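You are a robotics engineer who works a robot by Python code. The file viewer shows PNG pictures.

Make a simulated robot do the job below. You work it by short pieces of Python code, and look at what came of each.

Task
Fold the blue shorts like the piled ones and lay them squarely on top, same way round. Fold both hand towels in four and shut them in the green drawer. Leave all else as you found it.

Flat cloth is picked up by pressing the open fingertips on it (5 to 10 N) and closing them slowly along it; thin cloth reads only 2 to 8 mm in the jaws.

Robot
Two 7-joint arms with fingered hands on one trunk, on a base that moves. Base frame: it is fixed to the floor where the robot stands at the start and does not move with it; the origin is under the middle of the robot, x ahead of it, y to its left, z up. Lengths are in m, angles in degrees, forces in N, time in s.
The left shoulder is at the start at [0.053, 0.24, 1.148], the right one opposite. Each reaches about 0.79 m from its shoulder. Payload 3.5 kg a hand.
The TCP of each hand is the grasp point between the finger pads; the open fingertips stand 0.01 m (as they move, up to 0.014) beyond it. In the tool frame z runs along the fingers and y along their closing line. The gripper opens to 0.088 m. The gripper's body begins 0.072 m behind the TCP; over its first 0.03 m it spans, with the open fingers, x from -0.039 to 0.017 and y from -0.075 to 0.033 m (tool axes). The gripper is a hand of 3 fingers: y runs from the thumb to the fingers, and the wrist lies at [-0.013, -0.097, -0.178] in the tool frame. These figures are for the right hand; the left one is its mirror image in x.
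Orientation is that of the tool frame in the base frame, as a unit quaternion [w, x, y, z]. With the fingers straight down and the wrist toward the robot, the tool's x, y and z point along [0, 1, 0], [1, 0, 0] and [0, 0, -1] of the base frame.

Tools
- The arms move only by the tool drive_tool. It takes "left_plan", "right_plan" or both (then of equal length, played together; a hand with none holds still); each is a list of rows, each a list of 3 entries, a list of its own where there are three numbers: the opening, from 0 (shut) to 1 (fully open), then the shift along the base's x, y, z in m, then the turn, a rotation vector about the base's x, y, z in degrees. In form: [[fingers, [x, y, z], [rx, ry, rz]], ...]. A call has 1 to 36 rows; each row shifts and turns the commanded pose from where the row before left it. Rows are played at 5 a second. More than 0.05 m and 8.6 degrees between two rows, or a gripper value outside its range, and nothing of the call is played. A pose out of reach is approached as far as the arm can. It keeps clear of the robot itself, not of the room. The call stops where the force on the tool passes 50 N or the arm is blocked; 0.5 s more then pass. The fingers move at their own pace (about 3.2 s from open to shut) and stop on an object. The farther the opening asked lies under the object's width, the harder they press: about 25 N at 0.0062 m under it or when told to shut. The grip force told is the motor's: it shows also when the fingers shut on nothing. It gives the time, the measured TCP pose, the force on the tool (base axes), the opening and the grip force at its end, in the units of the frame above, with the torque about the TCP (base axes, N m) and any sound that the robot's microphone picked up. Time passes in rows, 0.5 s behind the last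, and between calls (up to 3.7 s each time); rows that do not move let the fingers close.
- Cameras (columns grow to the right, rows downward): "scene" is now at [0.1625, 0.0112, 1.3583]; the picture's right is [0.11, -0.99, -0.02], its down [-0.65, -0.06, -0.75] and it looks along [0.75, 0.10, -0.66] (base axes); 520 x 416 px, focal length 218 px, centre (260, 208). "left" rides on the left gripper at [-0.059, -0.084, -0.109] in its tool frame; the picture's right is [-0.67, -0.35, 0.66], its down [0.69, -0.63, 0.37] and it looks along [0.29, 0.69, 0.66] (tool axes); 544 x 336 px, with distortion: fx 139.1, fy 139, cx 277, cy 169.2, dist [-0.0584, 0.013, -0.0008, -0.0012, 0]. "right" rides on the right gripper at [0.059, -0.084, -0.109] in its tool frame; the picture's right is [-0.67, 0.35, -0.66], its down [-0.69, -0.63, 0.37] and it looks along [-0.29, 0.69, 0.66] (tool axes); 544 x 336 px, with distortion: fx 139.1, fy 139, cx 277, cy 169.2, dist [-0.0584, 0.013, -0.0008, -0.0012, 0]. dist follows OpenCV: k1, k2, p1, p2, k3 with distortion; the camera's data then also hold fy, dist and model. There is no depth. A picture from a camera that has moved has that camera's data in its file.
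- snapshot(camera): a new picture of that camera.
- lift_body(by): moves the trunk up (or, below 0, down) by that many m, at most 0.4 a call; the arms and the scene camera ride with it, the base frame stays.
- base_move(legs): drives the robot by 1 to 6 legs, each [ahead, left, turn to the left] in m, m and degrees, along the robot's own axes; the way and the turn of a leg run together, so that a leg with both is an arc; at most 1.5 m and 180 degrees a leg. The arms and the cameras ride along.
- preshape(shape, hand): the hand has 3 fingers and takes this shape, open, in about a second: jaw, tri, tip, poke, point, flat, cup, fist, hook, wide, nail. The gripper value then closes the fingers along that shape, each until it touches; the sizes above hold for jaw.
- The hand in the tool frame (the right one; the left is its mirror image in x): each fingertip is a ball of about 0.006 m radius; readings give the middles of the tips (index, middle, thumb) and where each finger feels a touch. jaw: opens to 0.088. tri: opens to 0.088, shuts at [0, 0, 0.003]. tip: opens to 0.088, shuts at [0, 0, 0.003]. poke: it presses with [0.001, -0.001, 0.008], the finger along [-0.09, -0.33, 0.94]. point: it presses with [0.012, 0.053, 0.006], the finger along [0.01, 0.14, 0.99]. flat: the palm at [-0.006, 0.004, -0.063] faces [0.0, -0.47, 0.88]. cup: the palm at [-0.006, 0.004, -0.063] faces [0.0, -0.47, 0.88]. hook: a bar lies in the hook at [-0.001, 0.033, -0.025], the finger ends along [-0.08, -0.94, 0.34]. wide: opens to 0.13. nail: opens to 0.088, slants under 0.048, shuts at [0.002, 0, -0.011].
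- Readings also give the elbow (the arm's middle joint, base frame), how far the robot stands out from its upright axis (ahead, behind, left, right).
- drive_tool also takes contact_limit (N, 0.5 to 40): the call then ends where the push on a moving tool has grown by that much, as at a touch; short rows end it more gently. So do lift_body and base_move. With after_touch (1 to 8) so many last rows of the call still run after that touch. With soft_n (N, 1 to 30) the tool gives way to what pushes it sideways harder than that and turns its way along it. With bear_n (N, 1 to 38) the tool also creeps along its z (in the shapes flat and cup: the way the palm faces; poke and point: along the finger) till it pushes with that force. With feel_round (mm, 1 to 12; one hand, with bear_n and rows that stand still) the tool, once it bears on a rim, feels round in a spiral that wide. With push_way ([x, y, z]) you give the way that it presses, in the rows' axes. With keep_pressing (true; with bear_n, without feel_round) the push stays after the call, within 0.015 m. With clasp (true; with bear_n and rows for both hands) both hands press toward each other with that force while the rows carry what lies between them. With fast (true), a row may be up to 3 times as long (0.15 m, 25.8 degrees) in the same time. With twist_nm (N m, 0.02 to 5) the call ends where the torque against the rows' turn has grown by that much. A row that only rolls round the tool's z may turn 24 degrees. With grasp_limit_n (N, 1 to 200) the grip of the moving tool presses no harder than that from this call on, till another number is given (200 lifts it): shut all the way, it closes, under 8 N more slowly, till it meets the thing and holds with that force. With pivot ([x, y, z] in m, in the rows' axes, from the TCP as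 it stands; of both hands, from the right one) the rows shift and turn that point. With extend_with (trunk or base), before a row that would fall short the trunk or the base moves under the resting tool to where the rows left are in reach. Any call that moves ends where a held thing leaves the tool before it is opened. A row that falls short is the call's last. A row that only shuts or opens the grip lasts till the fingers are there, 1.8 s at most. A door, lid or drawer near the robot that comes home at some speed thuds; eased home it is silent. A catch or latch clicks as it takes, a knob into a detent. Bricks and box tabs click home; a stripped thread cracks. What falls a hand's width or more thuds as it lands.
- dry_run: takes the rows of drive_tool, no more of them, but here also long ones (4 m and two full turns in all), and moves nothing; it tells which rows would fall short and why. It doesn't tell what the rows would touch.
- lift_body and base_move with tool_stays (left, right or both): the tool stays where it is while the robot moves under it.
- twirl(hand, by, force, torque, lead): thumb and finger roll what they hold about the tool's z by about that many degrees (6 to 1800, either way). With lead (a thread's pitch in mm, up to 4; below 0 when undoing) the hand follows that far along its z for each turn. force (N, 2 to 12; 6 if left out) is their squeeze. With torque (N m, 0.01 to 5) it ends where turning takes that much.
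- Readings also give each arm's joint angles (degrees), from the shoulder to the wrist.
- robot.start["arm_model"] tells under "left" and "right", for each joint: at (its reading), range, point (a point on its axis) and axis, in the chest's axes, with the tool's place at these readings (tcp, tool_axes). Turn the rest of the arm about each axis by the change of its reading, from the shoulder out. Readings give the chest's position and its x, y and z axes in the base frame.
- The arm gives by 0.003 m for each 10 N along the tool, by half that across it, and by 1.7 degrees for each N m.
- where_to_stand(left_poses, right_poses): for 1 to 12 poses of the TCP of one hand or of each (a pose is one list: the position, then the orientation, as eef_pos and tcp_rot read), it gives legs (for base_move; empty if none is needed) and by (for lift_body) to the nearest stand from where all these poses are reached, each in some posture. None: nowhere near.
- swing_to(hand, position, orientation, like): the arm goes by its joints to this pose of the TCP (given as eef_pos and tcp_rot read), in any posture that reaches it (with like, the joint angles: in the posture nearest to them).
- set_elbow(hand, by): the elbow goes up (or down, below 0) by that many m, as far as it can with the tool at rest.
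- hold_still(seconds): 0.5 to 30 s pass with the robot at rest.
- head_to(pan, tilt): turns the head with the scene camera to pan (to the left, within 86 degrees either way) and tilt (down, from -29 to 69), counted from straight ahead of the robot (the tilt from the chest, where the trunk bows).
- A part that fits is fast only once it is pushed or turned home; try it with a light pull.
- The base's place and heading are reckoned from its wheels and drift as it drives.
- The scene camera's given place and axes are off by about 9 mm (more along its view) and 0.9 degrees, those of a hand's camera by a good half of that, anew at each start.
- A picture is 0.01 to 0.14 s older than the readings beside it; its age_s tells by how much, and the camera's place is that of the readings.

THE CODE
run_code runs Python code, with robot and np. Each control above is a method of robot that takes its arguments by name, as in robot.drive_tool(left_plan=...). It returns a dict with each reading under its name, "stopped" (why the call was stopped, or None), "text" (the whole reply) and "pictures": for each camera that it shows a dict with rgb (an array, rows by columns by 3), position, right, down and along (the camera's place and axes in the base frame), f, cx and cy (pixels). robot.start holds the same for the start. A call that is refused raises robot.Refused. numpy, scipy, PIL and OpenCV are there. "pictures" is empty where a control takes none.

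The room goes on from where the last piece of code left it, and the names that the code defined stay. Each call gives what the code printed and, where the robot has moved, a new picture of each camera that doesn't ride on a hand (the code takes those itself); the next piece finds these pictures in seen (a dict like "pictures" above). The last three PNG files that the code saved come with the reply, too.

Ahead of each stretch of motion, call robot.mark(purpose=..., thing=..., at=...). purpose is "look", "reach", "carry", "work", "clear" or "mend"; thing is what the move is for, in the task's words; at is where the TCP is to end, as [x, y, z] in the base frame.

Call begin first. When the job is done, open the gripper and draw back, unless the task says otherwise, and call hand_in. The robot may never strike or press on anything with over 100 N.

Request:
begin()

```text
The code runs in /workdir/runs/start0.
t: 0.0
left_eef_pos: [0.3724, 0.2109, 0.8721]
left_tcp_rot: [-0.001, 0.707, 0.707, -0.001]
left_force: [0.0, 0.0, 0.0]
left_wrist_torque: [0.0, 0.0, 0.0]
left_opening: 0.0876
left_grip_force: 0.0
left_shape: jaw
left_fingertips: [[-0.0052, 0.0493, 0.0015], [0.0088, 0.049, 0.003], [0.0003, -0.05, 0.0011]]
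left_joint angles: [6.8, 5.4, -4.4, 143.1, 48.7, -132.2, 56.8]
left_elbow: [0.076, 0.265, 0.847]
right_eef_pos: [0.4906, -0.1258, 0.9998]
right_tcp_rot: [-0.001, 0.707, 0.707, -0.001]
right_force: [0.0, 0.0, 0.0]
right_wrist_torque: [0.0, 0.0, 0.0]
right_opening: 0.0876
right_grip_force: 0.0
right_shape: jaw
right_fingertips: [[0.005, 0.0484, 0.002], [-0.0084, 0.0495, 0.0032], [-0.001, -0.0497, 0.0016]]
right_joint angles: [106.0, 63.2, -92.1, 122.7, 85.5, -82.9, 114.9]
right_elbow: [0.308, -0.403, 1.256]
trunk travel left (down, up): [-0.229, 0.226]
robot x, y, heading: [-0.0021, 0.0038, 0.2]
stands out: [0.55, 0.23, 0.32, 0.47]
chest position: [0.0137, -0.0002, 1.152]
chest axes: [[0.9905, 0.0, -0.1376], [0.0, 1.0, 0.0002], [0.1376, -0.0002, 0.9905]]
head pan, tilt: [6.6, 33.3]
at 0 s; pictures: scene
```

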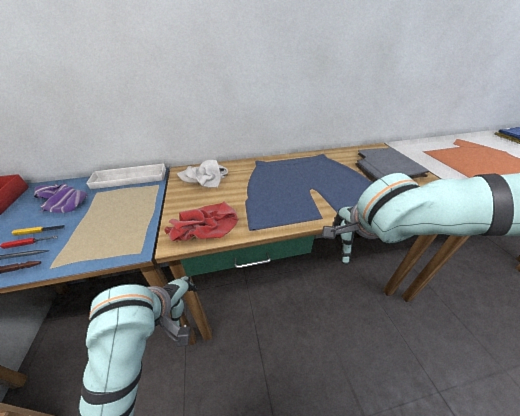

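```python
from PIL import Image
import cv2
print(robot.start.keys())
p=robot.start['pictures']['scene']
print({k:v for k,v in p.items() if k!='rgb'})
def save(p,name,s=3,box=None):
    im=Image.fromarray(p['rgb'] if isinstance(p,dict) else p)
    if box: im=im.crop(box)
    im=im.resize((int(im.width*s),int(im.height*s)),Image.BICUBIC); im.save(name)
save(p,'a.png',3)
save(p,'b.png',5,(150,120,450,290))
print(robot.start['arm_model'])
print([m for m in dir(robot) if not m.startswith('_')])
```

```text
dict_keys(['stopped', 'text', 't', 'left_eef_pos', 'left_tcp_rot', 'left_force', 'left_wrist_torque', 'left_opening', 'left_grip_force', 'left_shape', 'left_fingertips', 'left_joint angles', 'left_elbow', 'right_eef_pos', 'right_tcp_rot', 'right_force', 'right_wrist_torque', 'right_opening', 'right_grip_force', 'right_shape', 'right_fingertips', 'right_joint angles', 'right_elbow', 'trunk travel left (down, up)', 'robot x, y, heading', 'stands out', 'chest position', 'chest axes', 'head pan, tilt', 'pictures', 'arm_model'])
{'position': array([0.1625, 0.0112, 1.3583]), 'right': array([ 0.1135, -0.9934, -0.016 ]), 'down': array([-0.6546, -0.0627, -0.7533]), 'along': array([ 0.7474,  0.096 , -0.6574]), 'f': 217.8, 'cx': 260.0, 'cy': 208.0, 'age_s': 0.053}
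{'left': {'at': [6.81, 5.39, -4.39, 143.13, 48.65, -132.2, 56.82], 'range': [[-66.0, 170.0], [-23.0, 147.0], [-147.0, 147.0], [2.0, 144.0], [-164.0, 164.0], [-164.0, 164.0], [-172.0, 172.0]], 'point': [[0.037, 0.1732, 0.0009], [0.0394, 0.2406, 0.001], [0.0501, 0.2489, -0.0883], [0.1036, 0.265, -0.2936], [0.174, 0.2512, -0.2299], [0.2708, 0.224, -0.0636], [0.3097, 0.224, -0.1025]], 'axis': [[0.0007, -0.9554, -0.2953], [0.9927, -0.0351, 0.1158], [-0.1186, -0.0917, 0.9887], [-0.0999, -0.9896, -0.1038], [-0.4979, 0.14, -0.8559], [-0.8662, -0.474, -0.1581], [-0.7068, 0.0004, 0.7075]], 'slides': [False, False, False, False, False, False, False], 'tcp': [0.3914, 0.2112, -0.2262], 'tool_axes': [[0.0, 1.0, -0.0006], [0.9903, 0.0001, 0.1387], [0.1387, -0.0006, -0.9903]]}, 'right': {'at': [105.98, 63.25, -92.09, 122.74, 85.46, -82.92, 114.92], 'range': [[-66.0, 170.0], [-23.0, 147.0], [-147.0, 147.0], [2.0, 144.0], [-164.0, 164.0], [-164.0, 164.0], [-172.0, 172.0]], 'point': [[0.037, -0.1728, 0.0009], [0.0561, -0.2327, 0.0253], [0.1163, -0.2897, 0.0611], [0.2769, -0.4023, 0.1435], [0.3251, -0.3206, 0.1291], [0.3699, -0.138, 0.0795], [0.4088, -0.138, 0.0406]], 'axis': [[-0.0008, -0.9553, 0.2957], [0.2776, -0.2843, -0.9177], [0.6661, -0.6314, 0.3971], [-0.2521, 0.3104, 0.9166], [0.2301, 0.9392, -0.2548], [0.9092, 0.3644, 0.2015], [0.707, -0.0004, -0.7072]], 'slides': [False, False, False, False, False, False, False], 'tcp': [0.4906, -0.1254, -0.0831], 'tool_axes': [[0.0005, 1.0, 0.0], [0.9903, -0.0005, 0.1391], [0.1391, -0.0001, -0.9903]]}}
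['Refused', 'start']
at 0 s; pictures: a.png, b.png
```

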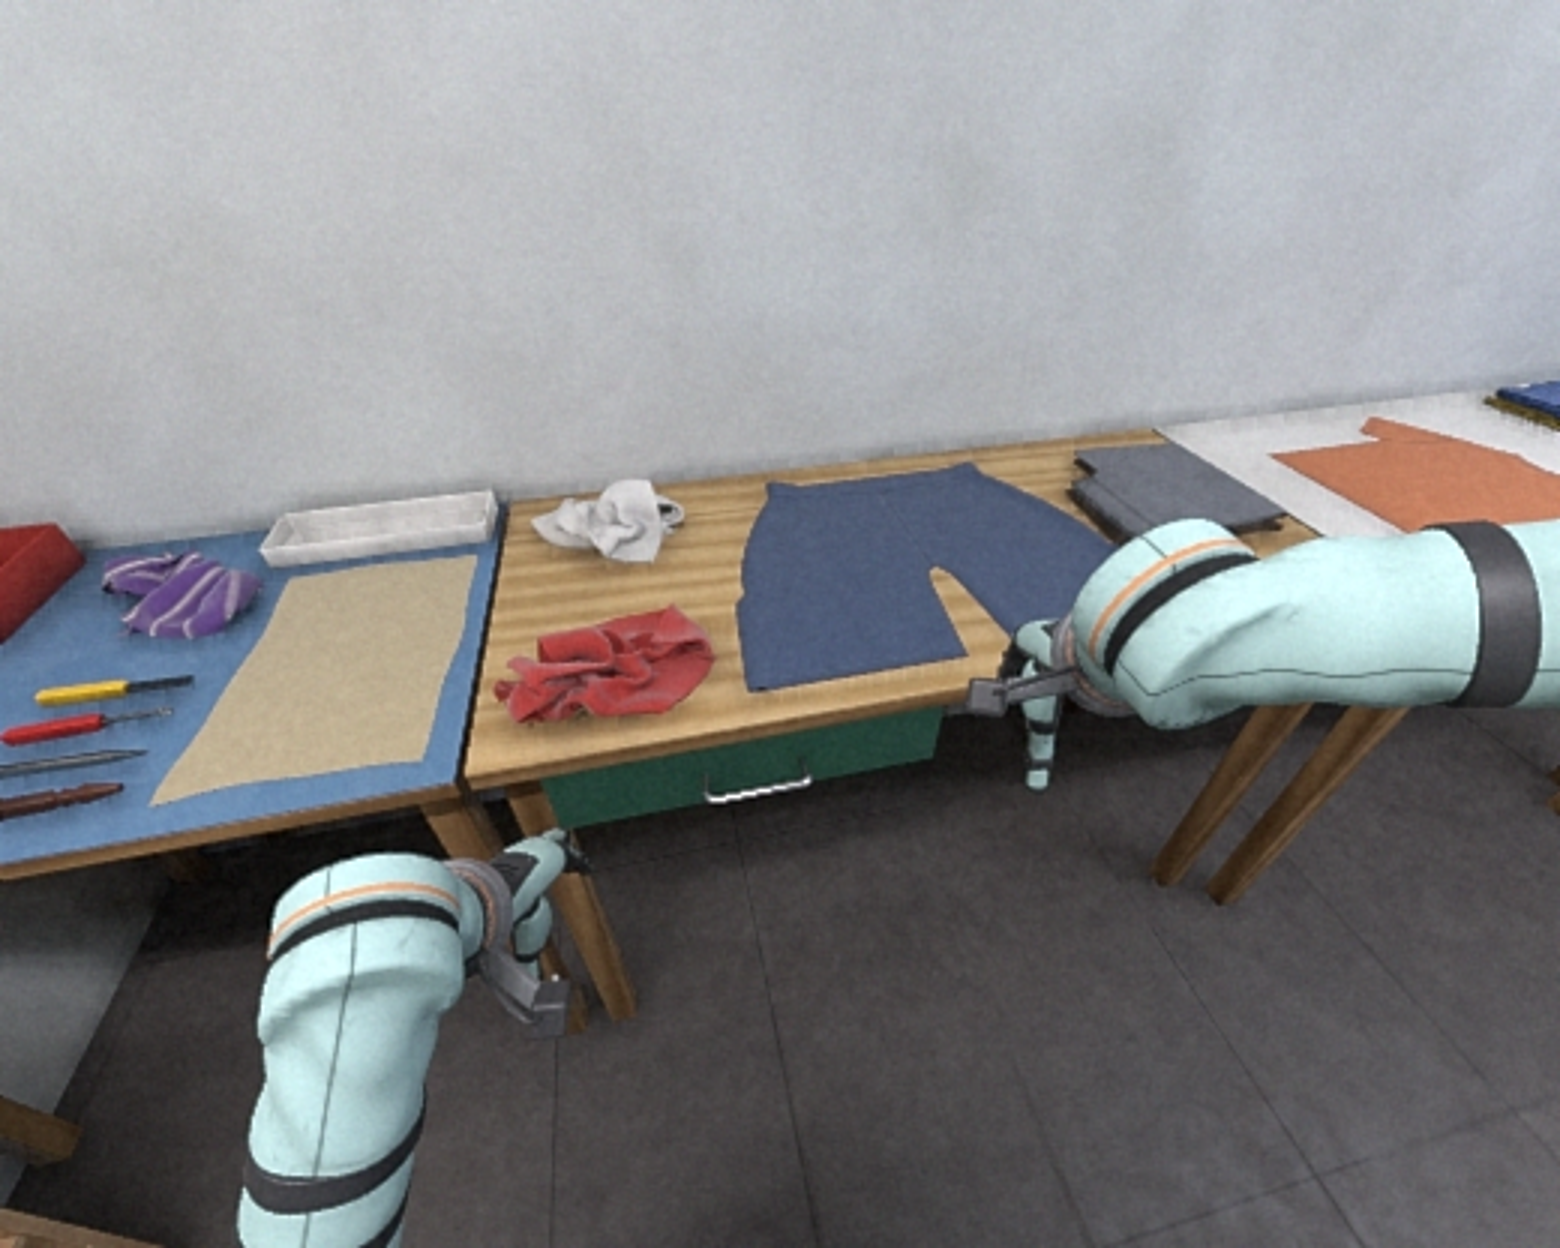

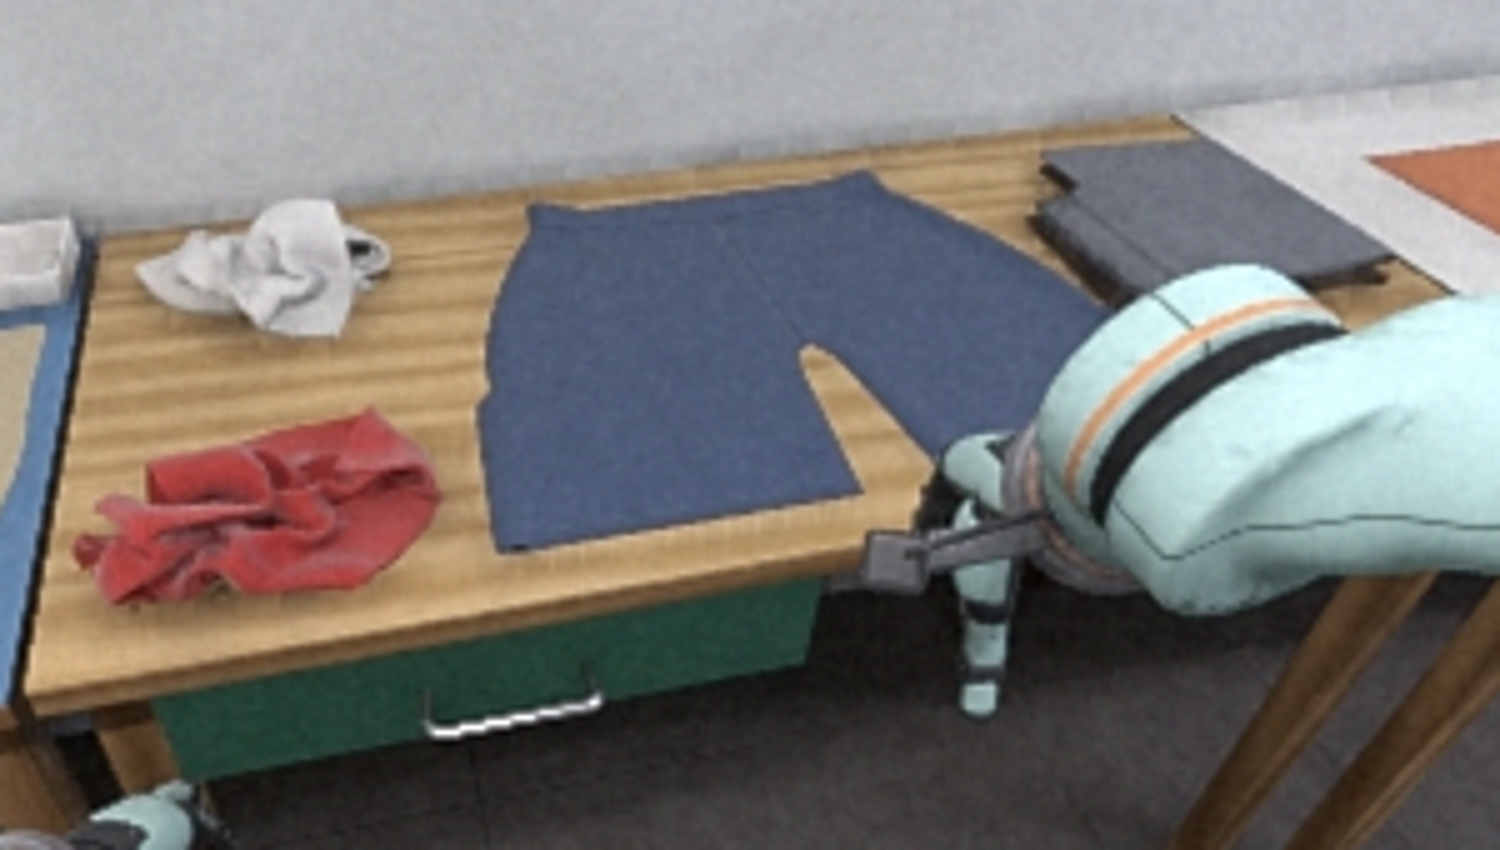

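```python
r=robot.snapshot(camera='left'); L0=r['pictures']['left']
r=robot.snapshot(camera='right'); R0=r['pictures']['right']
for q in (L0,R0): print({k:v for k,v in q.items() if k!='rgb'})
save(L0,'a.png',3); save(R0,'b.png',3)
S0=robot.start['pictures']['scene']
```

```text
{'position': array([0.2893, 0.1508, 0.9819]), 'right': array([-0.3492, -0.671 , -0.6541]), 'down': array([-0.6295,  0.6851, -0.3668]), 'along': array([ 0.6942,  0.2837, -0.6616]), 'f': 139.1, 'cx': 277.0, 'cy': 169.2, 'fy': 139.0, 'dist': array([-0.0584,  0.013 , -0.0008, -0.0012,  0.    ]), 'model': 'radial', 'age_s': 0.042}
{'position': array([ 0.4069, -0.0664,  1.1089]), 'right': array([ 0.3481, -0.6694,  0.6562]), 'down': array([-0.6302, -0.6855, -0.3648]), 'along': array([ 0.694 , -0.2865, -0.6605]), 'f': 139.1, 'cx': 277.0, 'cy': 169.2, 'fy': 139.0, 'dist': array([-0.0584,  0.013 , -0.0008, -0.0012,  0.    ]), 'model': 'radial', 'age_s': 0.033}
at 0 s; pictures: a.png, b.png
```

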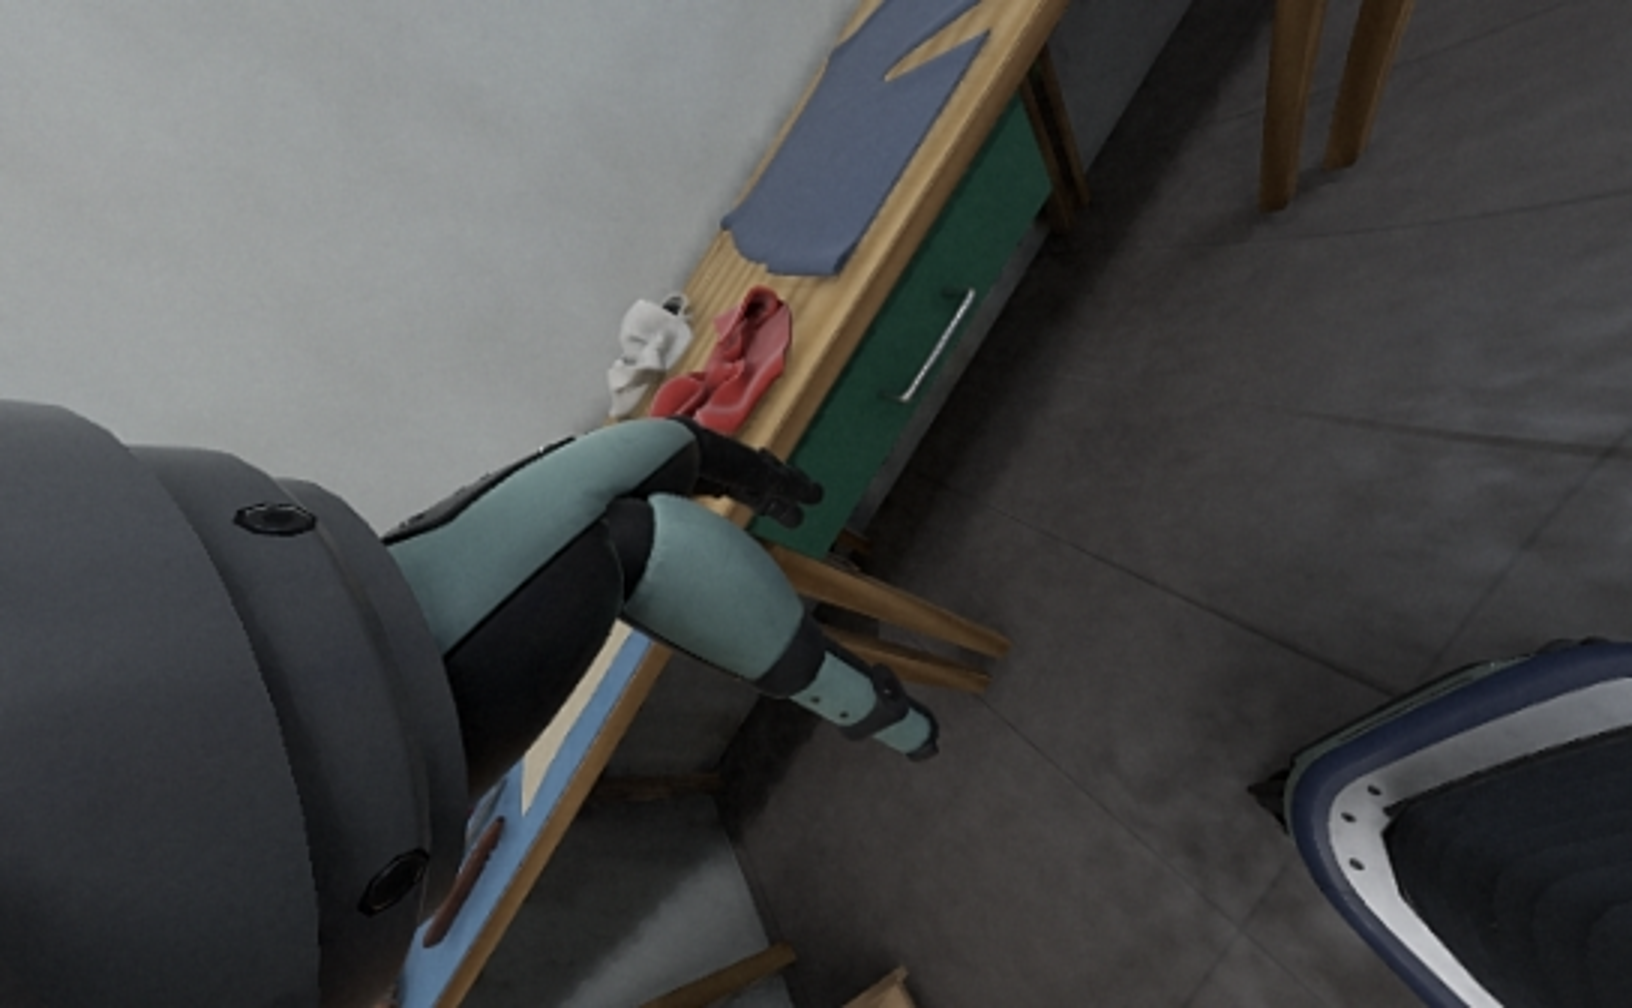

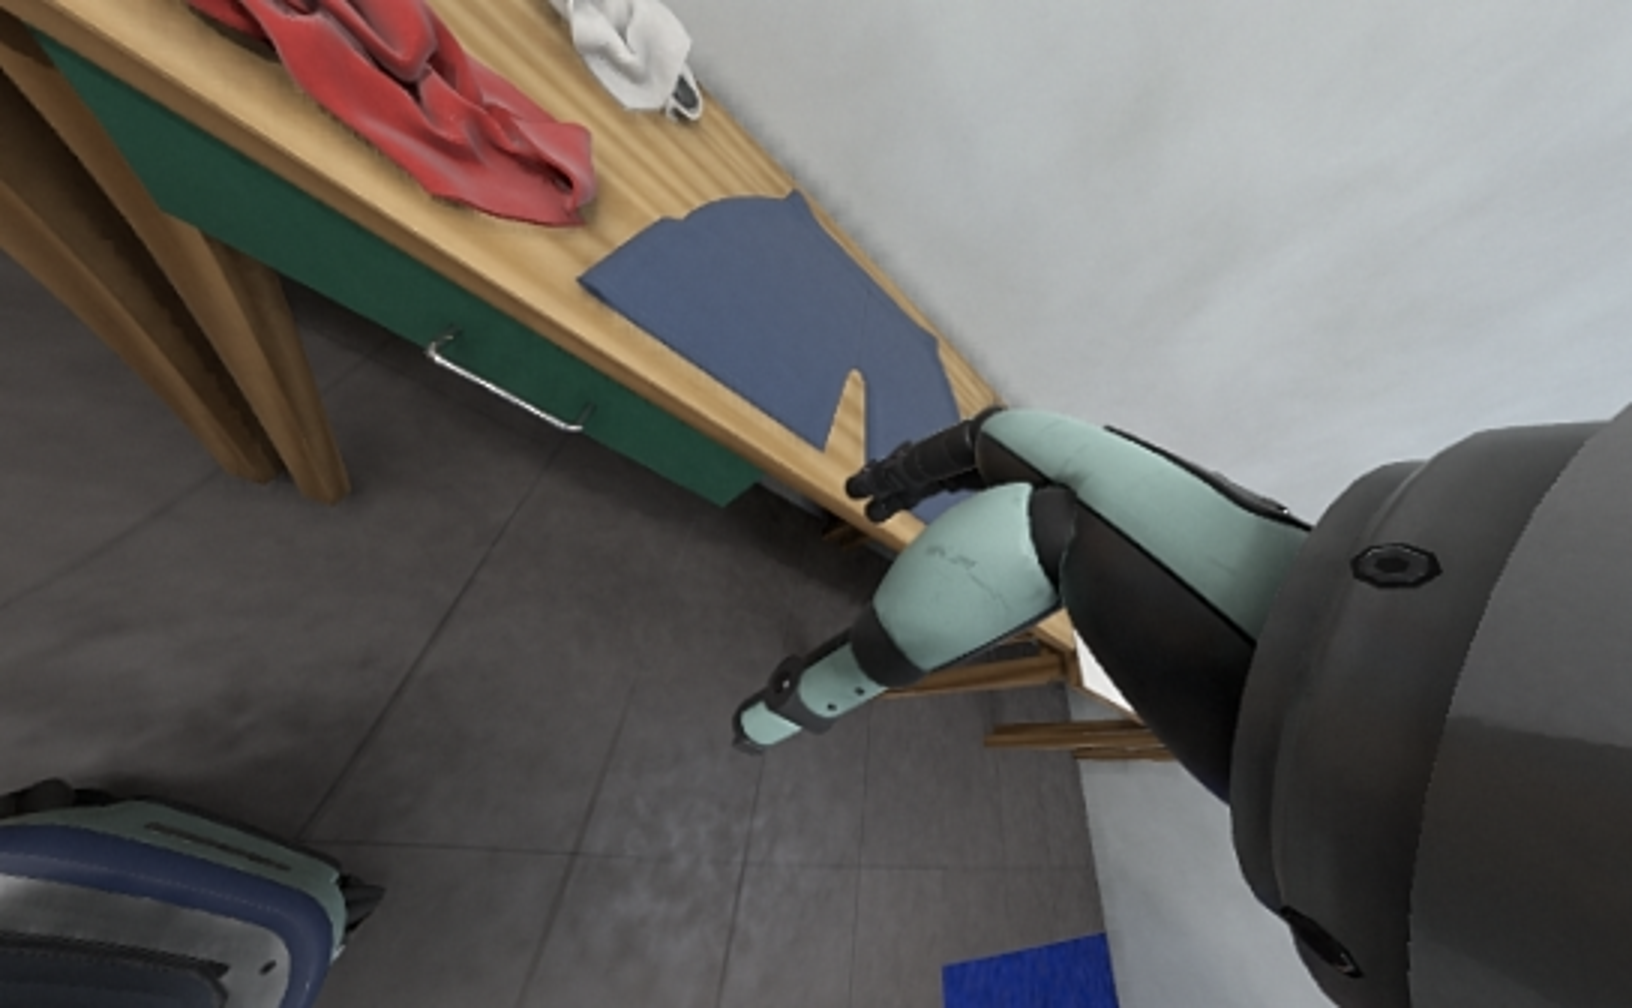

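```python
from scipy.spatial.transform import Rotation as Rot
def ray(p,u,v):
    if 'dist' in p:
        K=np.array([[p['f'],0,p['cx']],[0,p.get('fy',p['f']),p['cy']],[0,0,1.]])
        x,y=cv2.undistortPointsIter(np.array([[[u,v]]],float),K,np.array(p['dist'],float),None,None,(3,100,1e-9))[0,0]
    else: x,y=(u-p['cx'])/p['f'],(v-p['cy'])/p['f']
    d=x*np.array(p['right'])+y*np.array(p['down'])+np.array(p['along'])
    return np.array(p['position']),d/np.linalg.norm(d)
def tri(*obs):
    A=np.zeros((3,3));b=np.zeros(3);rs=[]
    for p,u,v in obs:
        o,d=ray(p,u,v);M=np.eye(3)-np.outer(d,d);A+=M;b+=M@o;rs.append((o,M))
    X=np.linalg.solve(A,b)
    return X.round(4),[round(float(np.linalg.norm(M@(X-o))),4) for o,M in rs]
def onz(p,u,v,z):
    o,d=ray(p,u,v);return (o+d*(z-o[2])/d[2]).round(4)
def proj(p,X):
    X=np.atleast_2d(X)-np.array(p['position'])
    zz=X@np.array(p['along']);x=X@np.array(p['right'])/zz;y=X@np.array(p['down'])/zz
    if 'dist' in p:
        k1,k2,p1,p2,k3=p['dist'];r2=x*x+y*y;f=1+k1*r2+k2*r2*r2+k3*r2**3
        x,y=x*f+2*p1*x*y+p2*(r2+2*x*x),y*f+p1*(r2+2*y*y)+2*p2*x*y
    return np.stack([x*p['f']+p['cx'],y*p.get('fy',p['f'])+p['cy'],zz],1)
s=lambda x,y:(S0,150+x/5-.5,120+y/5-.5)
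l=lambda x,y:(L0,x/3-.5,y/3-.5)
r_=lambda x,y:(R0,x/3-.5,y/3-.5)
print('hem out',tri(s(498,551),r_(579,279),l(838,275)))
print('hem in',tri(s(865,491),r_(823,451),l(990,31)))
print('crotch',tri(s(810,346),r_(856,370),l(885,80)))
print('waist l',tri(s(531,205),r_(798,190),l(722,222)))
print('waist r',tri(s(872,171),r_(938,338),l(835,48)))
print('handle l',tri(s(432,735),r_(430,352),l(903,400)))
print('handle r',tri(s(600,705),r_(578,430),l(972,292)))
print('drawer br',tri(s(806,662),r_(724,506),l(1053,192)))
print('drawer bl',tri(s(190,782),r_(160,208),l(825,560)))
```

```text
hem out (array([0.6795, 0.1112, 0.8119]), [0.0102, 0.0104, 0.004])
hem in (array([ 0.7636, -0.1447,  0.8109]), [0.0078, 0.0087, 0.001])
crotch (array([ 0.938 , -0.1166,  0.812 ]), [0.0074, 0.0094, 0.0022])
waist l (array([1.1323, 0.1396, 0.8303]), [0.0151, 0.0149, 0.0023])
waist r (array([ 1.2348, -0.1972,  0.8276]), [0.0086, 0.013, 0.0046])
handle l (array([0.5902, 0.149 , 0.7233]), [0.0122, 0.0088, 0.004])
handle r (array([0.6278, 0.0364, 0.7218]), [0.0125, 0.01, 0.0029])
drawer br (array([ 0.7202, -0.1198,  0.6664]), [0.0099, 0.0095, 0.0013])
drawer bl (array([0.5697, 0.3279, 0.6673]), [0.0119, 0.0099, 0.0056])
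at 0 s; pictures: none, as the robot has not moved
```

```python
from PIL import ImageDraw
def top(p,z,xr,yr,name=None,res=0.001,O=np.zeros(2),th=0,grid=0.1,marks=()):
    # table axes: a ahead (up in picture), b left
    c,s_=np.cos(np.radians(th)),np.sin(np.radians(th))
    a=np.arange(xr[1],xr[0],-res);b=np.arange(yr[1],yr[0],-res)
    A,B=np.meshgrid(a,b,indexing='ij')
    X=np.stack([O[0]+c*A-s_*B,O[1]+s_*A+c*B,np.full_like(A,z)],-1).reshape(-1,3)
    uv=proj(p,X); uv[uv[:,2]<0.01]=-10
    im=cv2.remap(np.ascontiguousarray(p['rgb']),uv[:,0].reshape(A.shape).astype('f4'),uv[:,1].reshape(A.shape).astype('f4'),cv2.INTER_CUBIC)
    I=Image.fromarray(im);d=ImageDraw.Draw(I,'RGBA')
    if grid:
        for g in np.arange(np.ceil(xr[0]/grid)*grid,xr[1],grid):
            y=(xr[1]-g)/res;d.line([(0,y),(I.width,y)],fill=(255,255,0,70));d.text((2,y),'%.2f'%g,fill=(255,255,0,255))
        for g in np.arange(np.ceil(yr[0]/grid)*grid,yr[1],grid):
            x=(yr[1]-g)/res;d.line([(x,0),(x,I.height)],fill=(255,255,0,70));d.text((x+2,2),'%.2f'%g,fill=(255,255,0,255))
    for m in marks:
        x=(yr[1]-m[1])/res;y=(xr[1]-m[0])/res;d.ellipse([x-3,y-3,x+3,y+3],outline=(255,0,255,255))
    if name:I.save(name)
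    return I
top(S0,0.81,(0.3,1.7),(-1.1,0.9),'a.png',res=0.0013)
for n,q in dict(fl=s(27,695),bl=s(100,238),br=s(1172,116),f2=s(860,545),r2=s(1450,292)).items(): print(n,onz(*q,0.81))
```

```text
fl [0.5222 0.3842 0.81  ]
bl [1.0487 0.5716 0.81  ]
br [ 1.417  -0.5491  0.81  ]
f2 [ 0.6996 -0.1313  0.81  ]
r2 [ 1.064  -0.6799  0.81  ]
at 0 s; pictures: a.png
```

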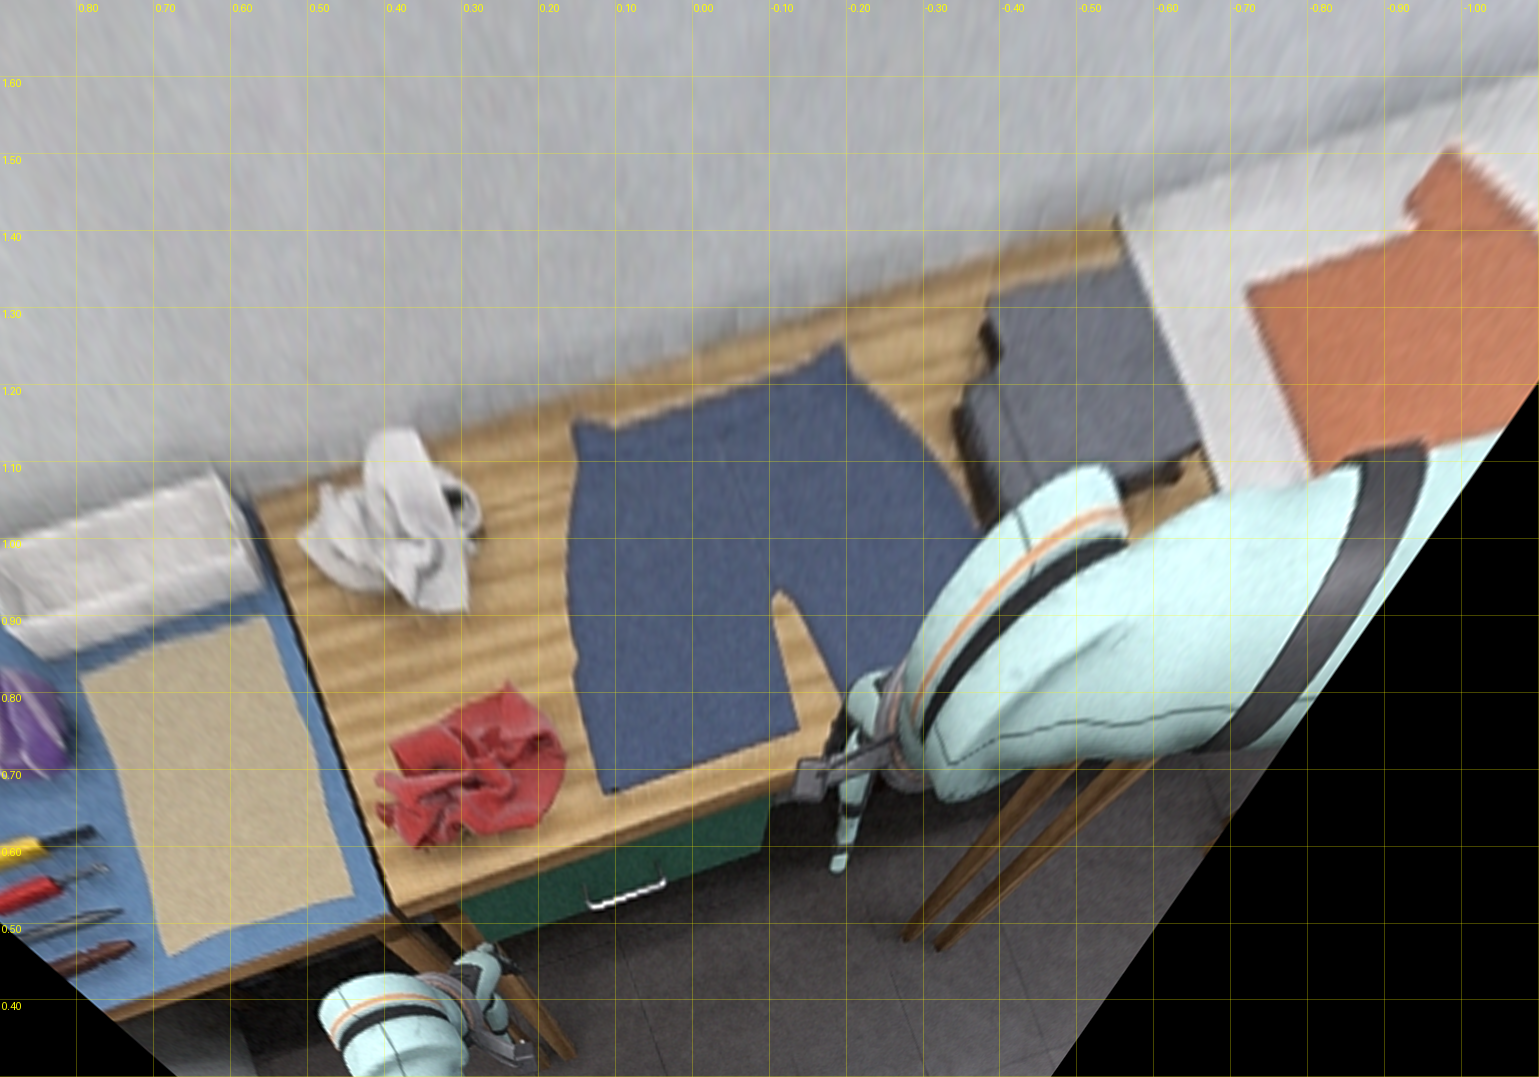

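```python
TH=18.6
def T2B(v):
    c,s_=np.cos(np.radians(TH)),np.sin(np.radians(TH));v=np.array(v,float);o=v.copy();o[...,0]=c*v[...,0]-s_*v[...,1];o[...,1]=s_*v[...,0]+c*v[...,1];return o
def B2T(v):
    c,s_=np.cos(np.radians(TH)),np.sin(np.radians(TH));v=np.array(v,float);o=v.copy();o[...,0]=c*v[...,0]+s_*v[...,1];o[...,1]=-s_*v[...,0]+c*v[...,1];return o
for u,v in [(388,294),(407,300),(207,340),(192,343)]: print('foot',B2T(onz(S0,u,v,0)).round(3))
for z in (0.1,0.2,0.3):
    print(z,[onz(*l(x,y),z) for x,y in [(1290,790),(1400,700),(1560,640),(1340,920)]],[onz(*r_(x,y),z) for x,y in [(345,880),(130,805),(320,980)]])
top(S0,0.81,(0.5,1.25),(-1.1,0.35),'a.png',res=0.001,th=TH)
def quat(R): 
    q=Rot.from_matrix(R).as_quat(); return [q[3],q[0],q[1],q[2]]
def mat(q): return Rot.from_quat([q[1],q[2],q[3],q[0]]).as_matrix()
RD=np.array([[0,1,0],[1,0,0],[0,0,-1.]]).T
def ori(yaw=0,pitch=0,roll=0):
    # yaw in table axes (left +), pitch>0: fingers point ahead
    return Rot.from_euler('z',TH+yaw,degrees=True).as_matrix()@Rot.from_euler('y',-pitch,degrees=True).as_matrix()@Rot.from_euler('x',roll,degrees=True).as_matrix()@RD
def pose(p,**k): return [float(x) for x in list(T2B(p))+quat(ori(**k))]
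r=robot.where_to_stand(left_poses=[pose([1.1,-0.25,0.81]),pose([0.7,-0.15,0.81])],right_poses=[pose([1.1,-0.57,0.81]),pose([0.7,-0.68,0.81]),pose([1.05,-0.85,0.86])])
print(r['text'])
```

```text
foot [ 0.669 -0.975  0.   ]
foot [ 0.608 -1.066  0.   ]
foot [0.649 0.18  0.   ]
foot [0.652 0.263 0.   ]
0.1 [array([0.1992, 0.1451, 0.1   ]), array([ 0.2265, -0.0258,  0.1   ]), array([ 0.2191, -0.1698,  0.1   ]), array([0.0913, 0.2119, 0.1   ])] [array([ 0.2194, -0.1251,  0.1   ]), array([0.2218, 0.1156, 0.1   ]), array([ 0.142 , -0.1908,  0.1   ])]
0.2 [array([0.2094, 0.1457, 0.2   ]), array([ 0.2336, -0.0058,  0.2   ]), array([ 0.2271, -0.1334,  0.2   ]), array([0.1137, 0.205 , 0.2   ])] [array([ 0.238 , -0.1192,  0.2   ]), array([0.2401, 0.0976, 0.2   ]), array([ 0.1682, -0.1785,  0.2   ])]
0.3 [array([0.2196, 0.1464, 0.3   ]), array([0.2407, 0.0142, 0.3   ]), array([ 0.235 , -0.0971,  0.3   ]), array([0.1362, 0.1981, 0.3   ])] [array([ 0.2566, -0.1134,  0.3   ]), array([0.2585, 0.0795, 0.3   ]), array([ 0.1945, -0.1662,  0.3   ])]
legs: None
by: None
at 0 s; pictures: scene, a.png
```

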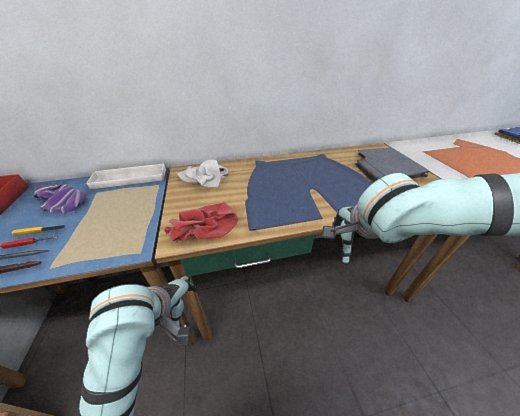

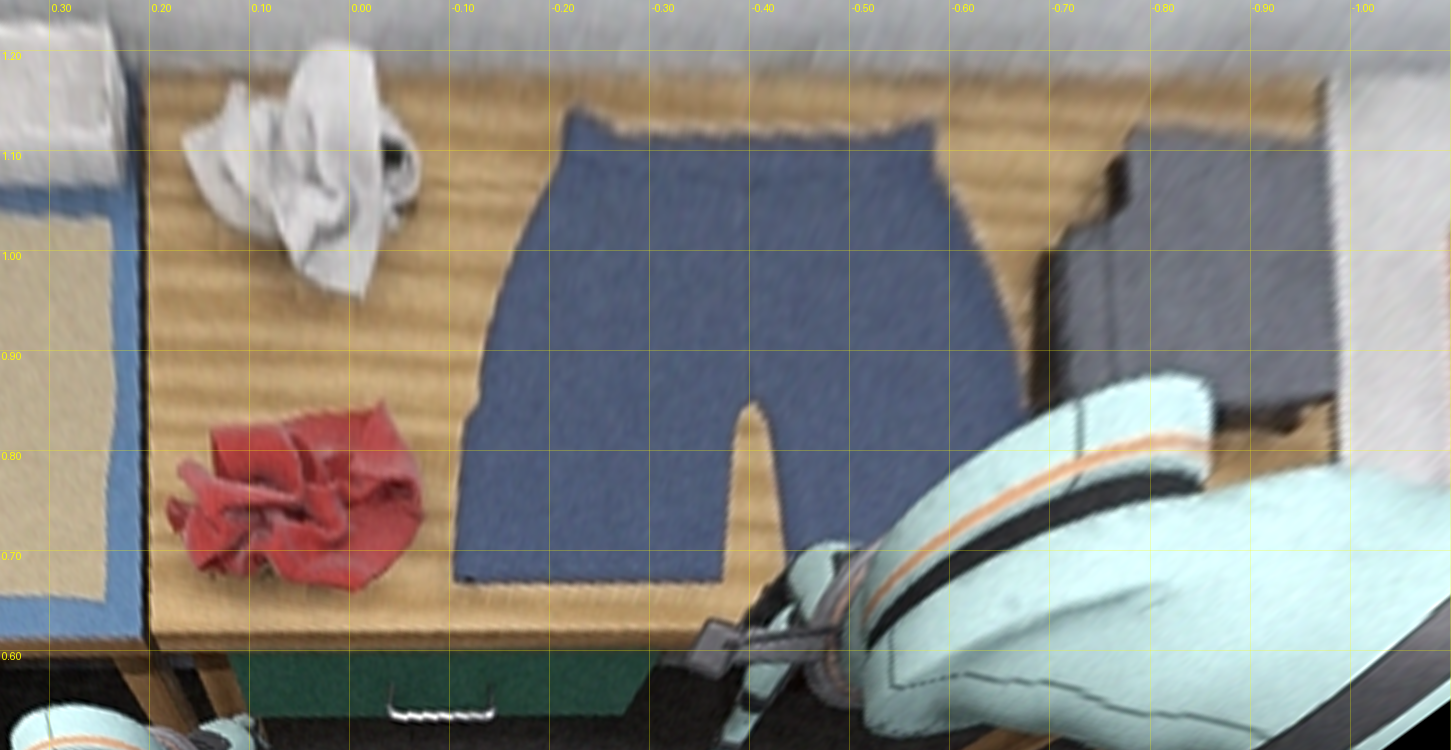

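```python
def wts(l=None,r=None):
    k={}
    if l:k['left_poses']=l
    if r:k['right_poses']=r
    x=robot.where_to_stand(**k)
    legs=x.get('legs');print(x['text'].replace('\n',' | '))
    return x
for a in (0.9,1.0,1.05,1.1):
    print(a); wts(l=[pose([a,-0.25,0.81])])
    wts(l=[pose([a,-0.25,0.81])],r=[pose([a,-0.57,0.81])])
wts(l=[pose([1.1,-0.25,0.81],pitch=20)],r=[pose([1.1,-0.57,0.81],pitch=20)])
AM=robot.start['arm_model']
for h in ('left','right'):
    P=np.array(AM[h]['point']);print(h,np.linalg.norm(P[3]-P[1]),np.linalg.norm(P[5]-P[3]),np.linalg.norm(P[6]-P[5]),np.linalg.norm(AM[h]['tcp']-P[5]))
```

```text
0.9
legs: [[0.3, -0.075, 0.0]] | by: -0.1
legs: [[0.375, 0.0, 0.0]] | by: -0.1
1.0
legs: [[0.375, -0.15, 0.0]] | by: -0.1
legs: [[0.45, 0.0, 0.0]] | by: -0.2
1.05
legs: [[0.45, 0.0, 0.0]] | by: -0.1
legs: [[0.45, 0.0, 0.0]] | by: -0.2
1.1
legs: [[0.45, 0.0, 0.0]] | by: -0.2
legs: [[0.525, -0.15, 0.0], [0.0, 0.0, 15.0]] | by: -0.1
legs: [[0.45, 0.0, 0.0]] | by: -0.2
left 0.30249985123963286 0.28729225537769026 0.055012907576313386 0.2028471345619652
right 0.3024698993288423 0.2874012700041529 0.05501290757631339 0.20289408567033193
at 0 s; pictures: scene
```

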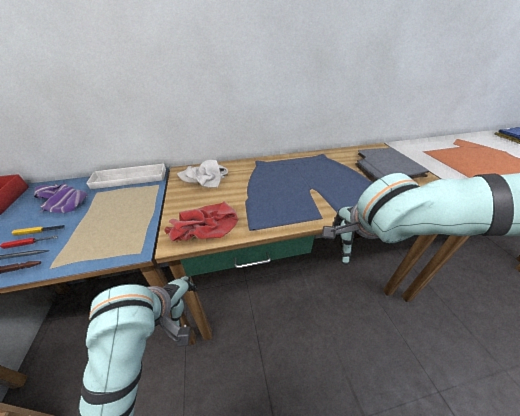

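```python
ST=robot.start
def upd(r,show=True):
    global ST
    ST=r
    if show: brief(r)
    return r
def brief(r):
    print('t',r.get('t'),'stopped',r.get('stopped'))
    for h in ('left','right'):
        if h+'_eef_pos' in r:
            print(h,'T',B2T(r[h+'_eef_pos']).round(4),'F',B2T(r[h+'_force']).round(1),'open',r[h+'_opening'],'grip',r[h+'_grip_force'],'elb',B2T(r[h+'_elbow']).round(3),'q',r[h+'_joint angles'])
    known=set(robot.start.keys())
    for k in r:
        if k not in known: print('  ',k,':',r[k])
def go(a,b,head=TH,**k):
    x,y,h=ST['robot x, y, heading']
    d=T2B([a,b])-np.array([x,y]);dh=head-h
    ang=np.radians(h+dh/2);t=np.radians(dh)
    d=np.array([np.cos(ang)*d[0]+np.sin(ang)*d[1],-np.sin(ang)*d[0]+np.cos(ang)*d[1]])
    if abs(t)>1e-4:d*= (t/2)/np.sin(t/2)
    r=robot.base_move(legs=[[float(d[0]),float(d[1]),float(dh)]],**k);upd(r)
    x,y,h=r['robot x, y, heading'];print('base',B2T([x,y]).round(3),h,r['stands out'])
    return r
robot.mark(purpose='reach',thing='blue shorts',at=[float(v) for v in T2B([0.85,-0.65,1.0])])
r=go(0.36,-0.52)
print(r['text'])
r=upd(robot.head_to(pan=-5,tilt=46))
```

```text
t 4.0 stopped None
left T [ 0.7316 -0.3236  0.872 ] F [ 0.   0.9 -0.9] open 0.0876 grip 0.1 elb [ 0.435 -0.268  0.847] q [6.9, 5.3, -4.4, 143.1, 48.7, -132.4, 56.9]
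right T [ 0.8476 -0.661   0.9993] F [-0.7  1.   0. ] open 0.0876 grip 0.1 elb [ 0.663 -0.936  1.256] q [106.0, 63.3, -92.1, 122.7, 85.5, -82.9, 114.8]
base [ 0.356 -0.53 ] 18.1 [0.56, 0.26, 0.32, 0.47]
t: 4.0
left_eef_pos: [0.7966, -0.0734, 0.872]
left_tcp_rot: [-0.001, 0.586, 0.811, -0.001]
left_force: [-0.3, 0.9, -0.9]
left_wrist_torque: [-0.04, -0.11, -0.18]
left_opening: 0.0876
left_grip_force: 0.1
left_shape: jaw
left_fingertips: [[-0.0052, 0.0493, 0.0015], [0.0088, 0.049, 0.003], [0.0003, -0.05, 0.0011]]
left_joint angles: [6.9, 5.3, -4.4, 143.1, 48.7, -132.4, 56.9]
left_elbow: [0.498, -0.115, 0.847]
right_eef_pos: [1.0141, -0.3561, 0.9993]
right_tcp_rot: [-0.002, 0.586, 0.81, -0.001]
right_force: [-1.0, 0.7, 0.0]
right_wrist_torque: [0.0, -0.27, -0.06]
right_opening: 0.0876
right_grip_force: 0.1
right_shape: jaw
right_fingertips: [[0.005, 0.0484, 0.002], [-0.0084, 0.0495, 0.0032], [-0.001, -0.0497, 0.0016]]
right_joint angles: [106.0, 63.3, -92.1, 122.7, 85.5, -82.9, 114.8]
right_elbow: [0.927, -0.676, 1.256]
trunk travel left (down, up): [-0.229, 0.226]
robot x, y, heading: [0.5067, -0.3885, 18.1]
stands out: [0.56, 0.26, 0.32, 0.47]
chest position: [0.522, -0.3861, 1.152]
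chest axes: [[0.9406, 0.3102, -0.138], [-0.3131, 0.9497, 0.0006], [0.1313, 0.0426, 0.9904]]
head pan, tilt: [6.6, 33.3]
t 5.2 stopped None
left T [ 0.7311 -0.3233  0.8721] F [ 0.8  1.5 -0.8] open 0.0876 grip 0.1 elb [ 0.435 -0.268  0.847] q [6.9, 5.3, -4.4, 143.1, 48.7, -132.4, 56.9]
right T [ 0.8472 -0.6605  0.9997] F [-0.4  0.4  0.4] open 0.0876 grip 0.0 elb [ 0.663 -0.936  1.256] q [106.0, 63.3, -92.1, 122.7, 85.5, -82.9, 114.9]
at 5 s; pictures: scene
```

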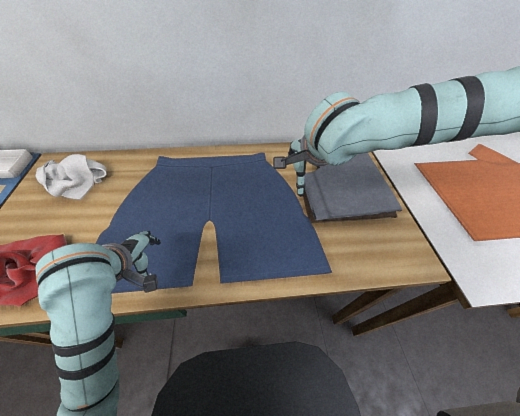

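```python
def snap(cam,n=1):
    ps=[robot.snapshot(camera=cam)['pictures'][cam] for i in range(n)]
    p=dict(ps[-1]);p['rgb']=np.mean([q['rgb'].astype(float) for q in ps],0).round().astype('u1');return p
S1=snap('scene',8);R1=snap('right',4);L1=snap('left',4)
def gam(p,g=0.6):
    q=dict(p);q['rgb']=(255*(p['rgb']/255.)**g).astype('u1');return q
save(gam(S1),'a.png',10,(280,135,420,240))
save(R1,'b.png',3)
top(S1,0.81,(0.55,1.25),(-1.1,0.3),'c.png',th=TH)
```

```text
at 5 s; pictures: a.png, b.png, c.png
```

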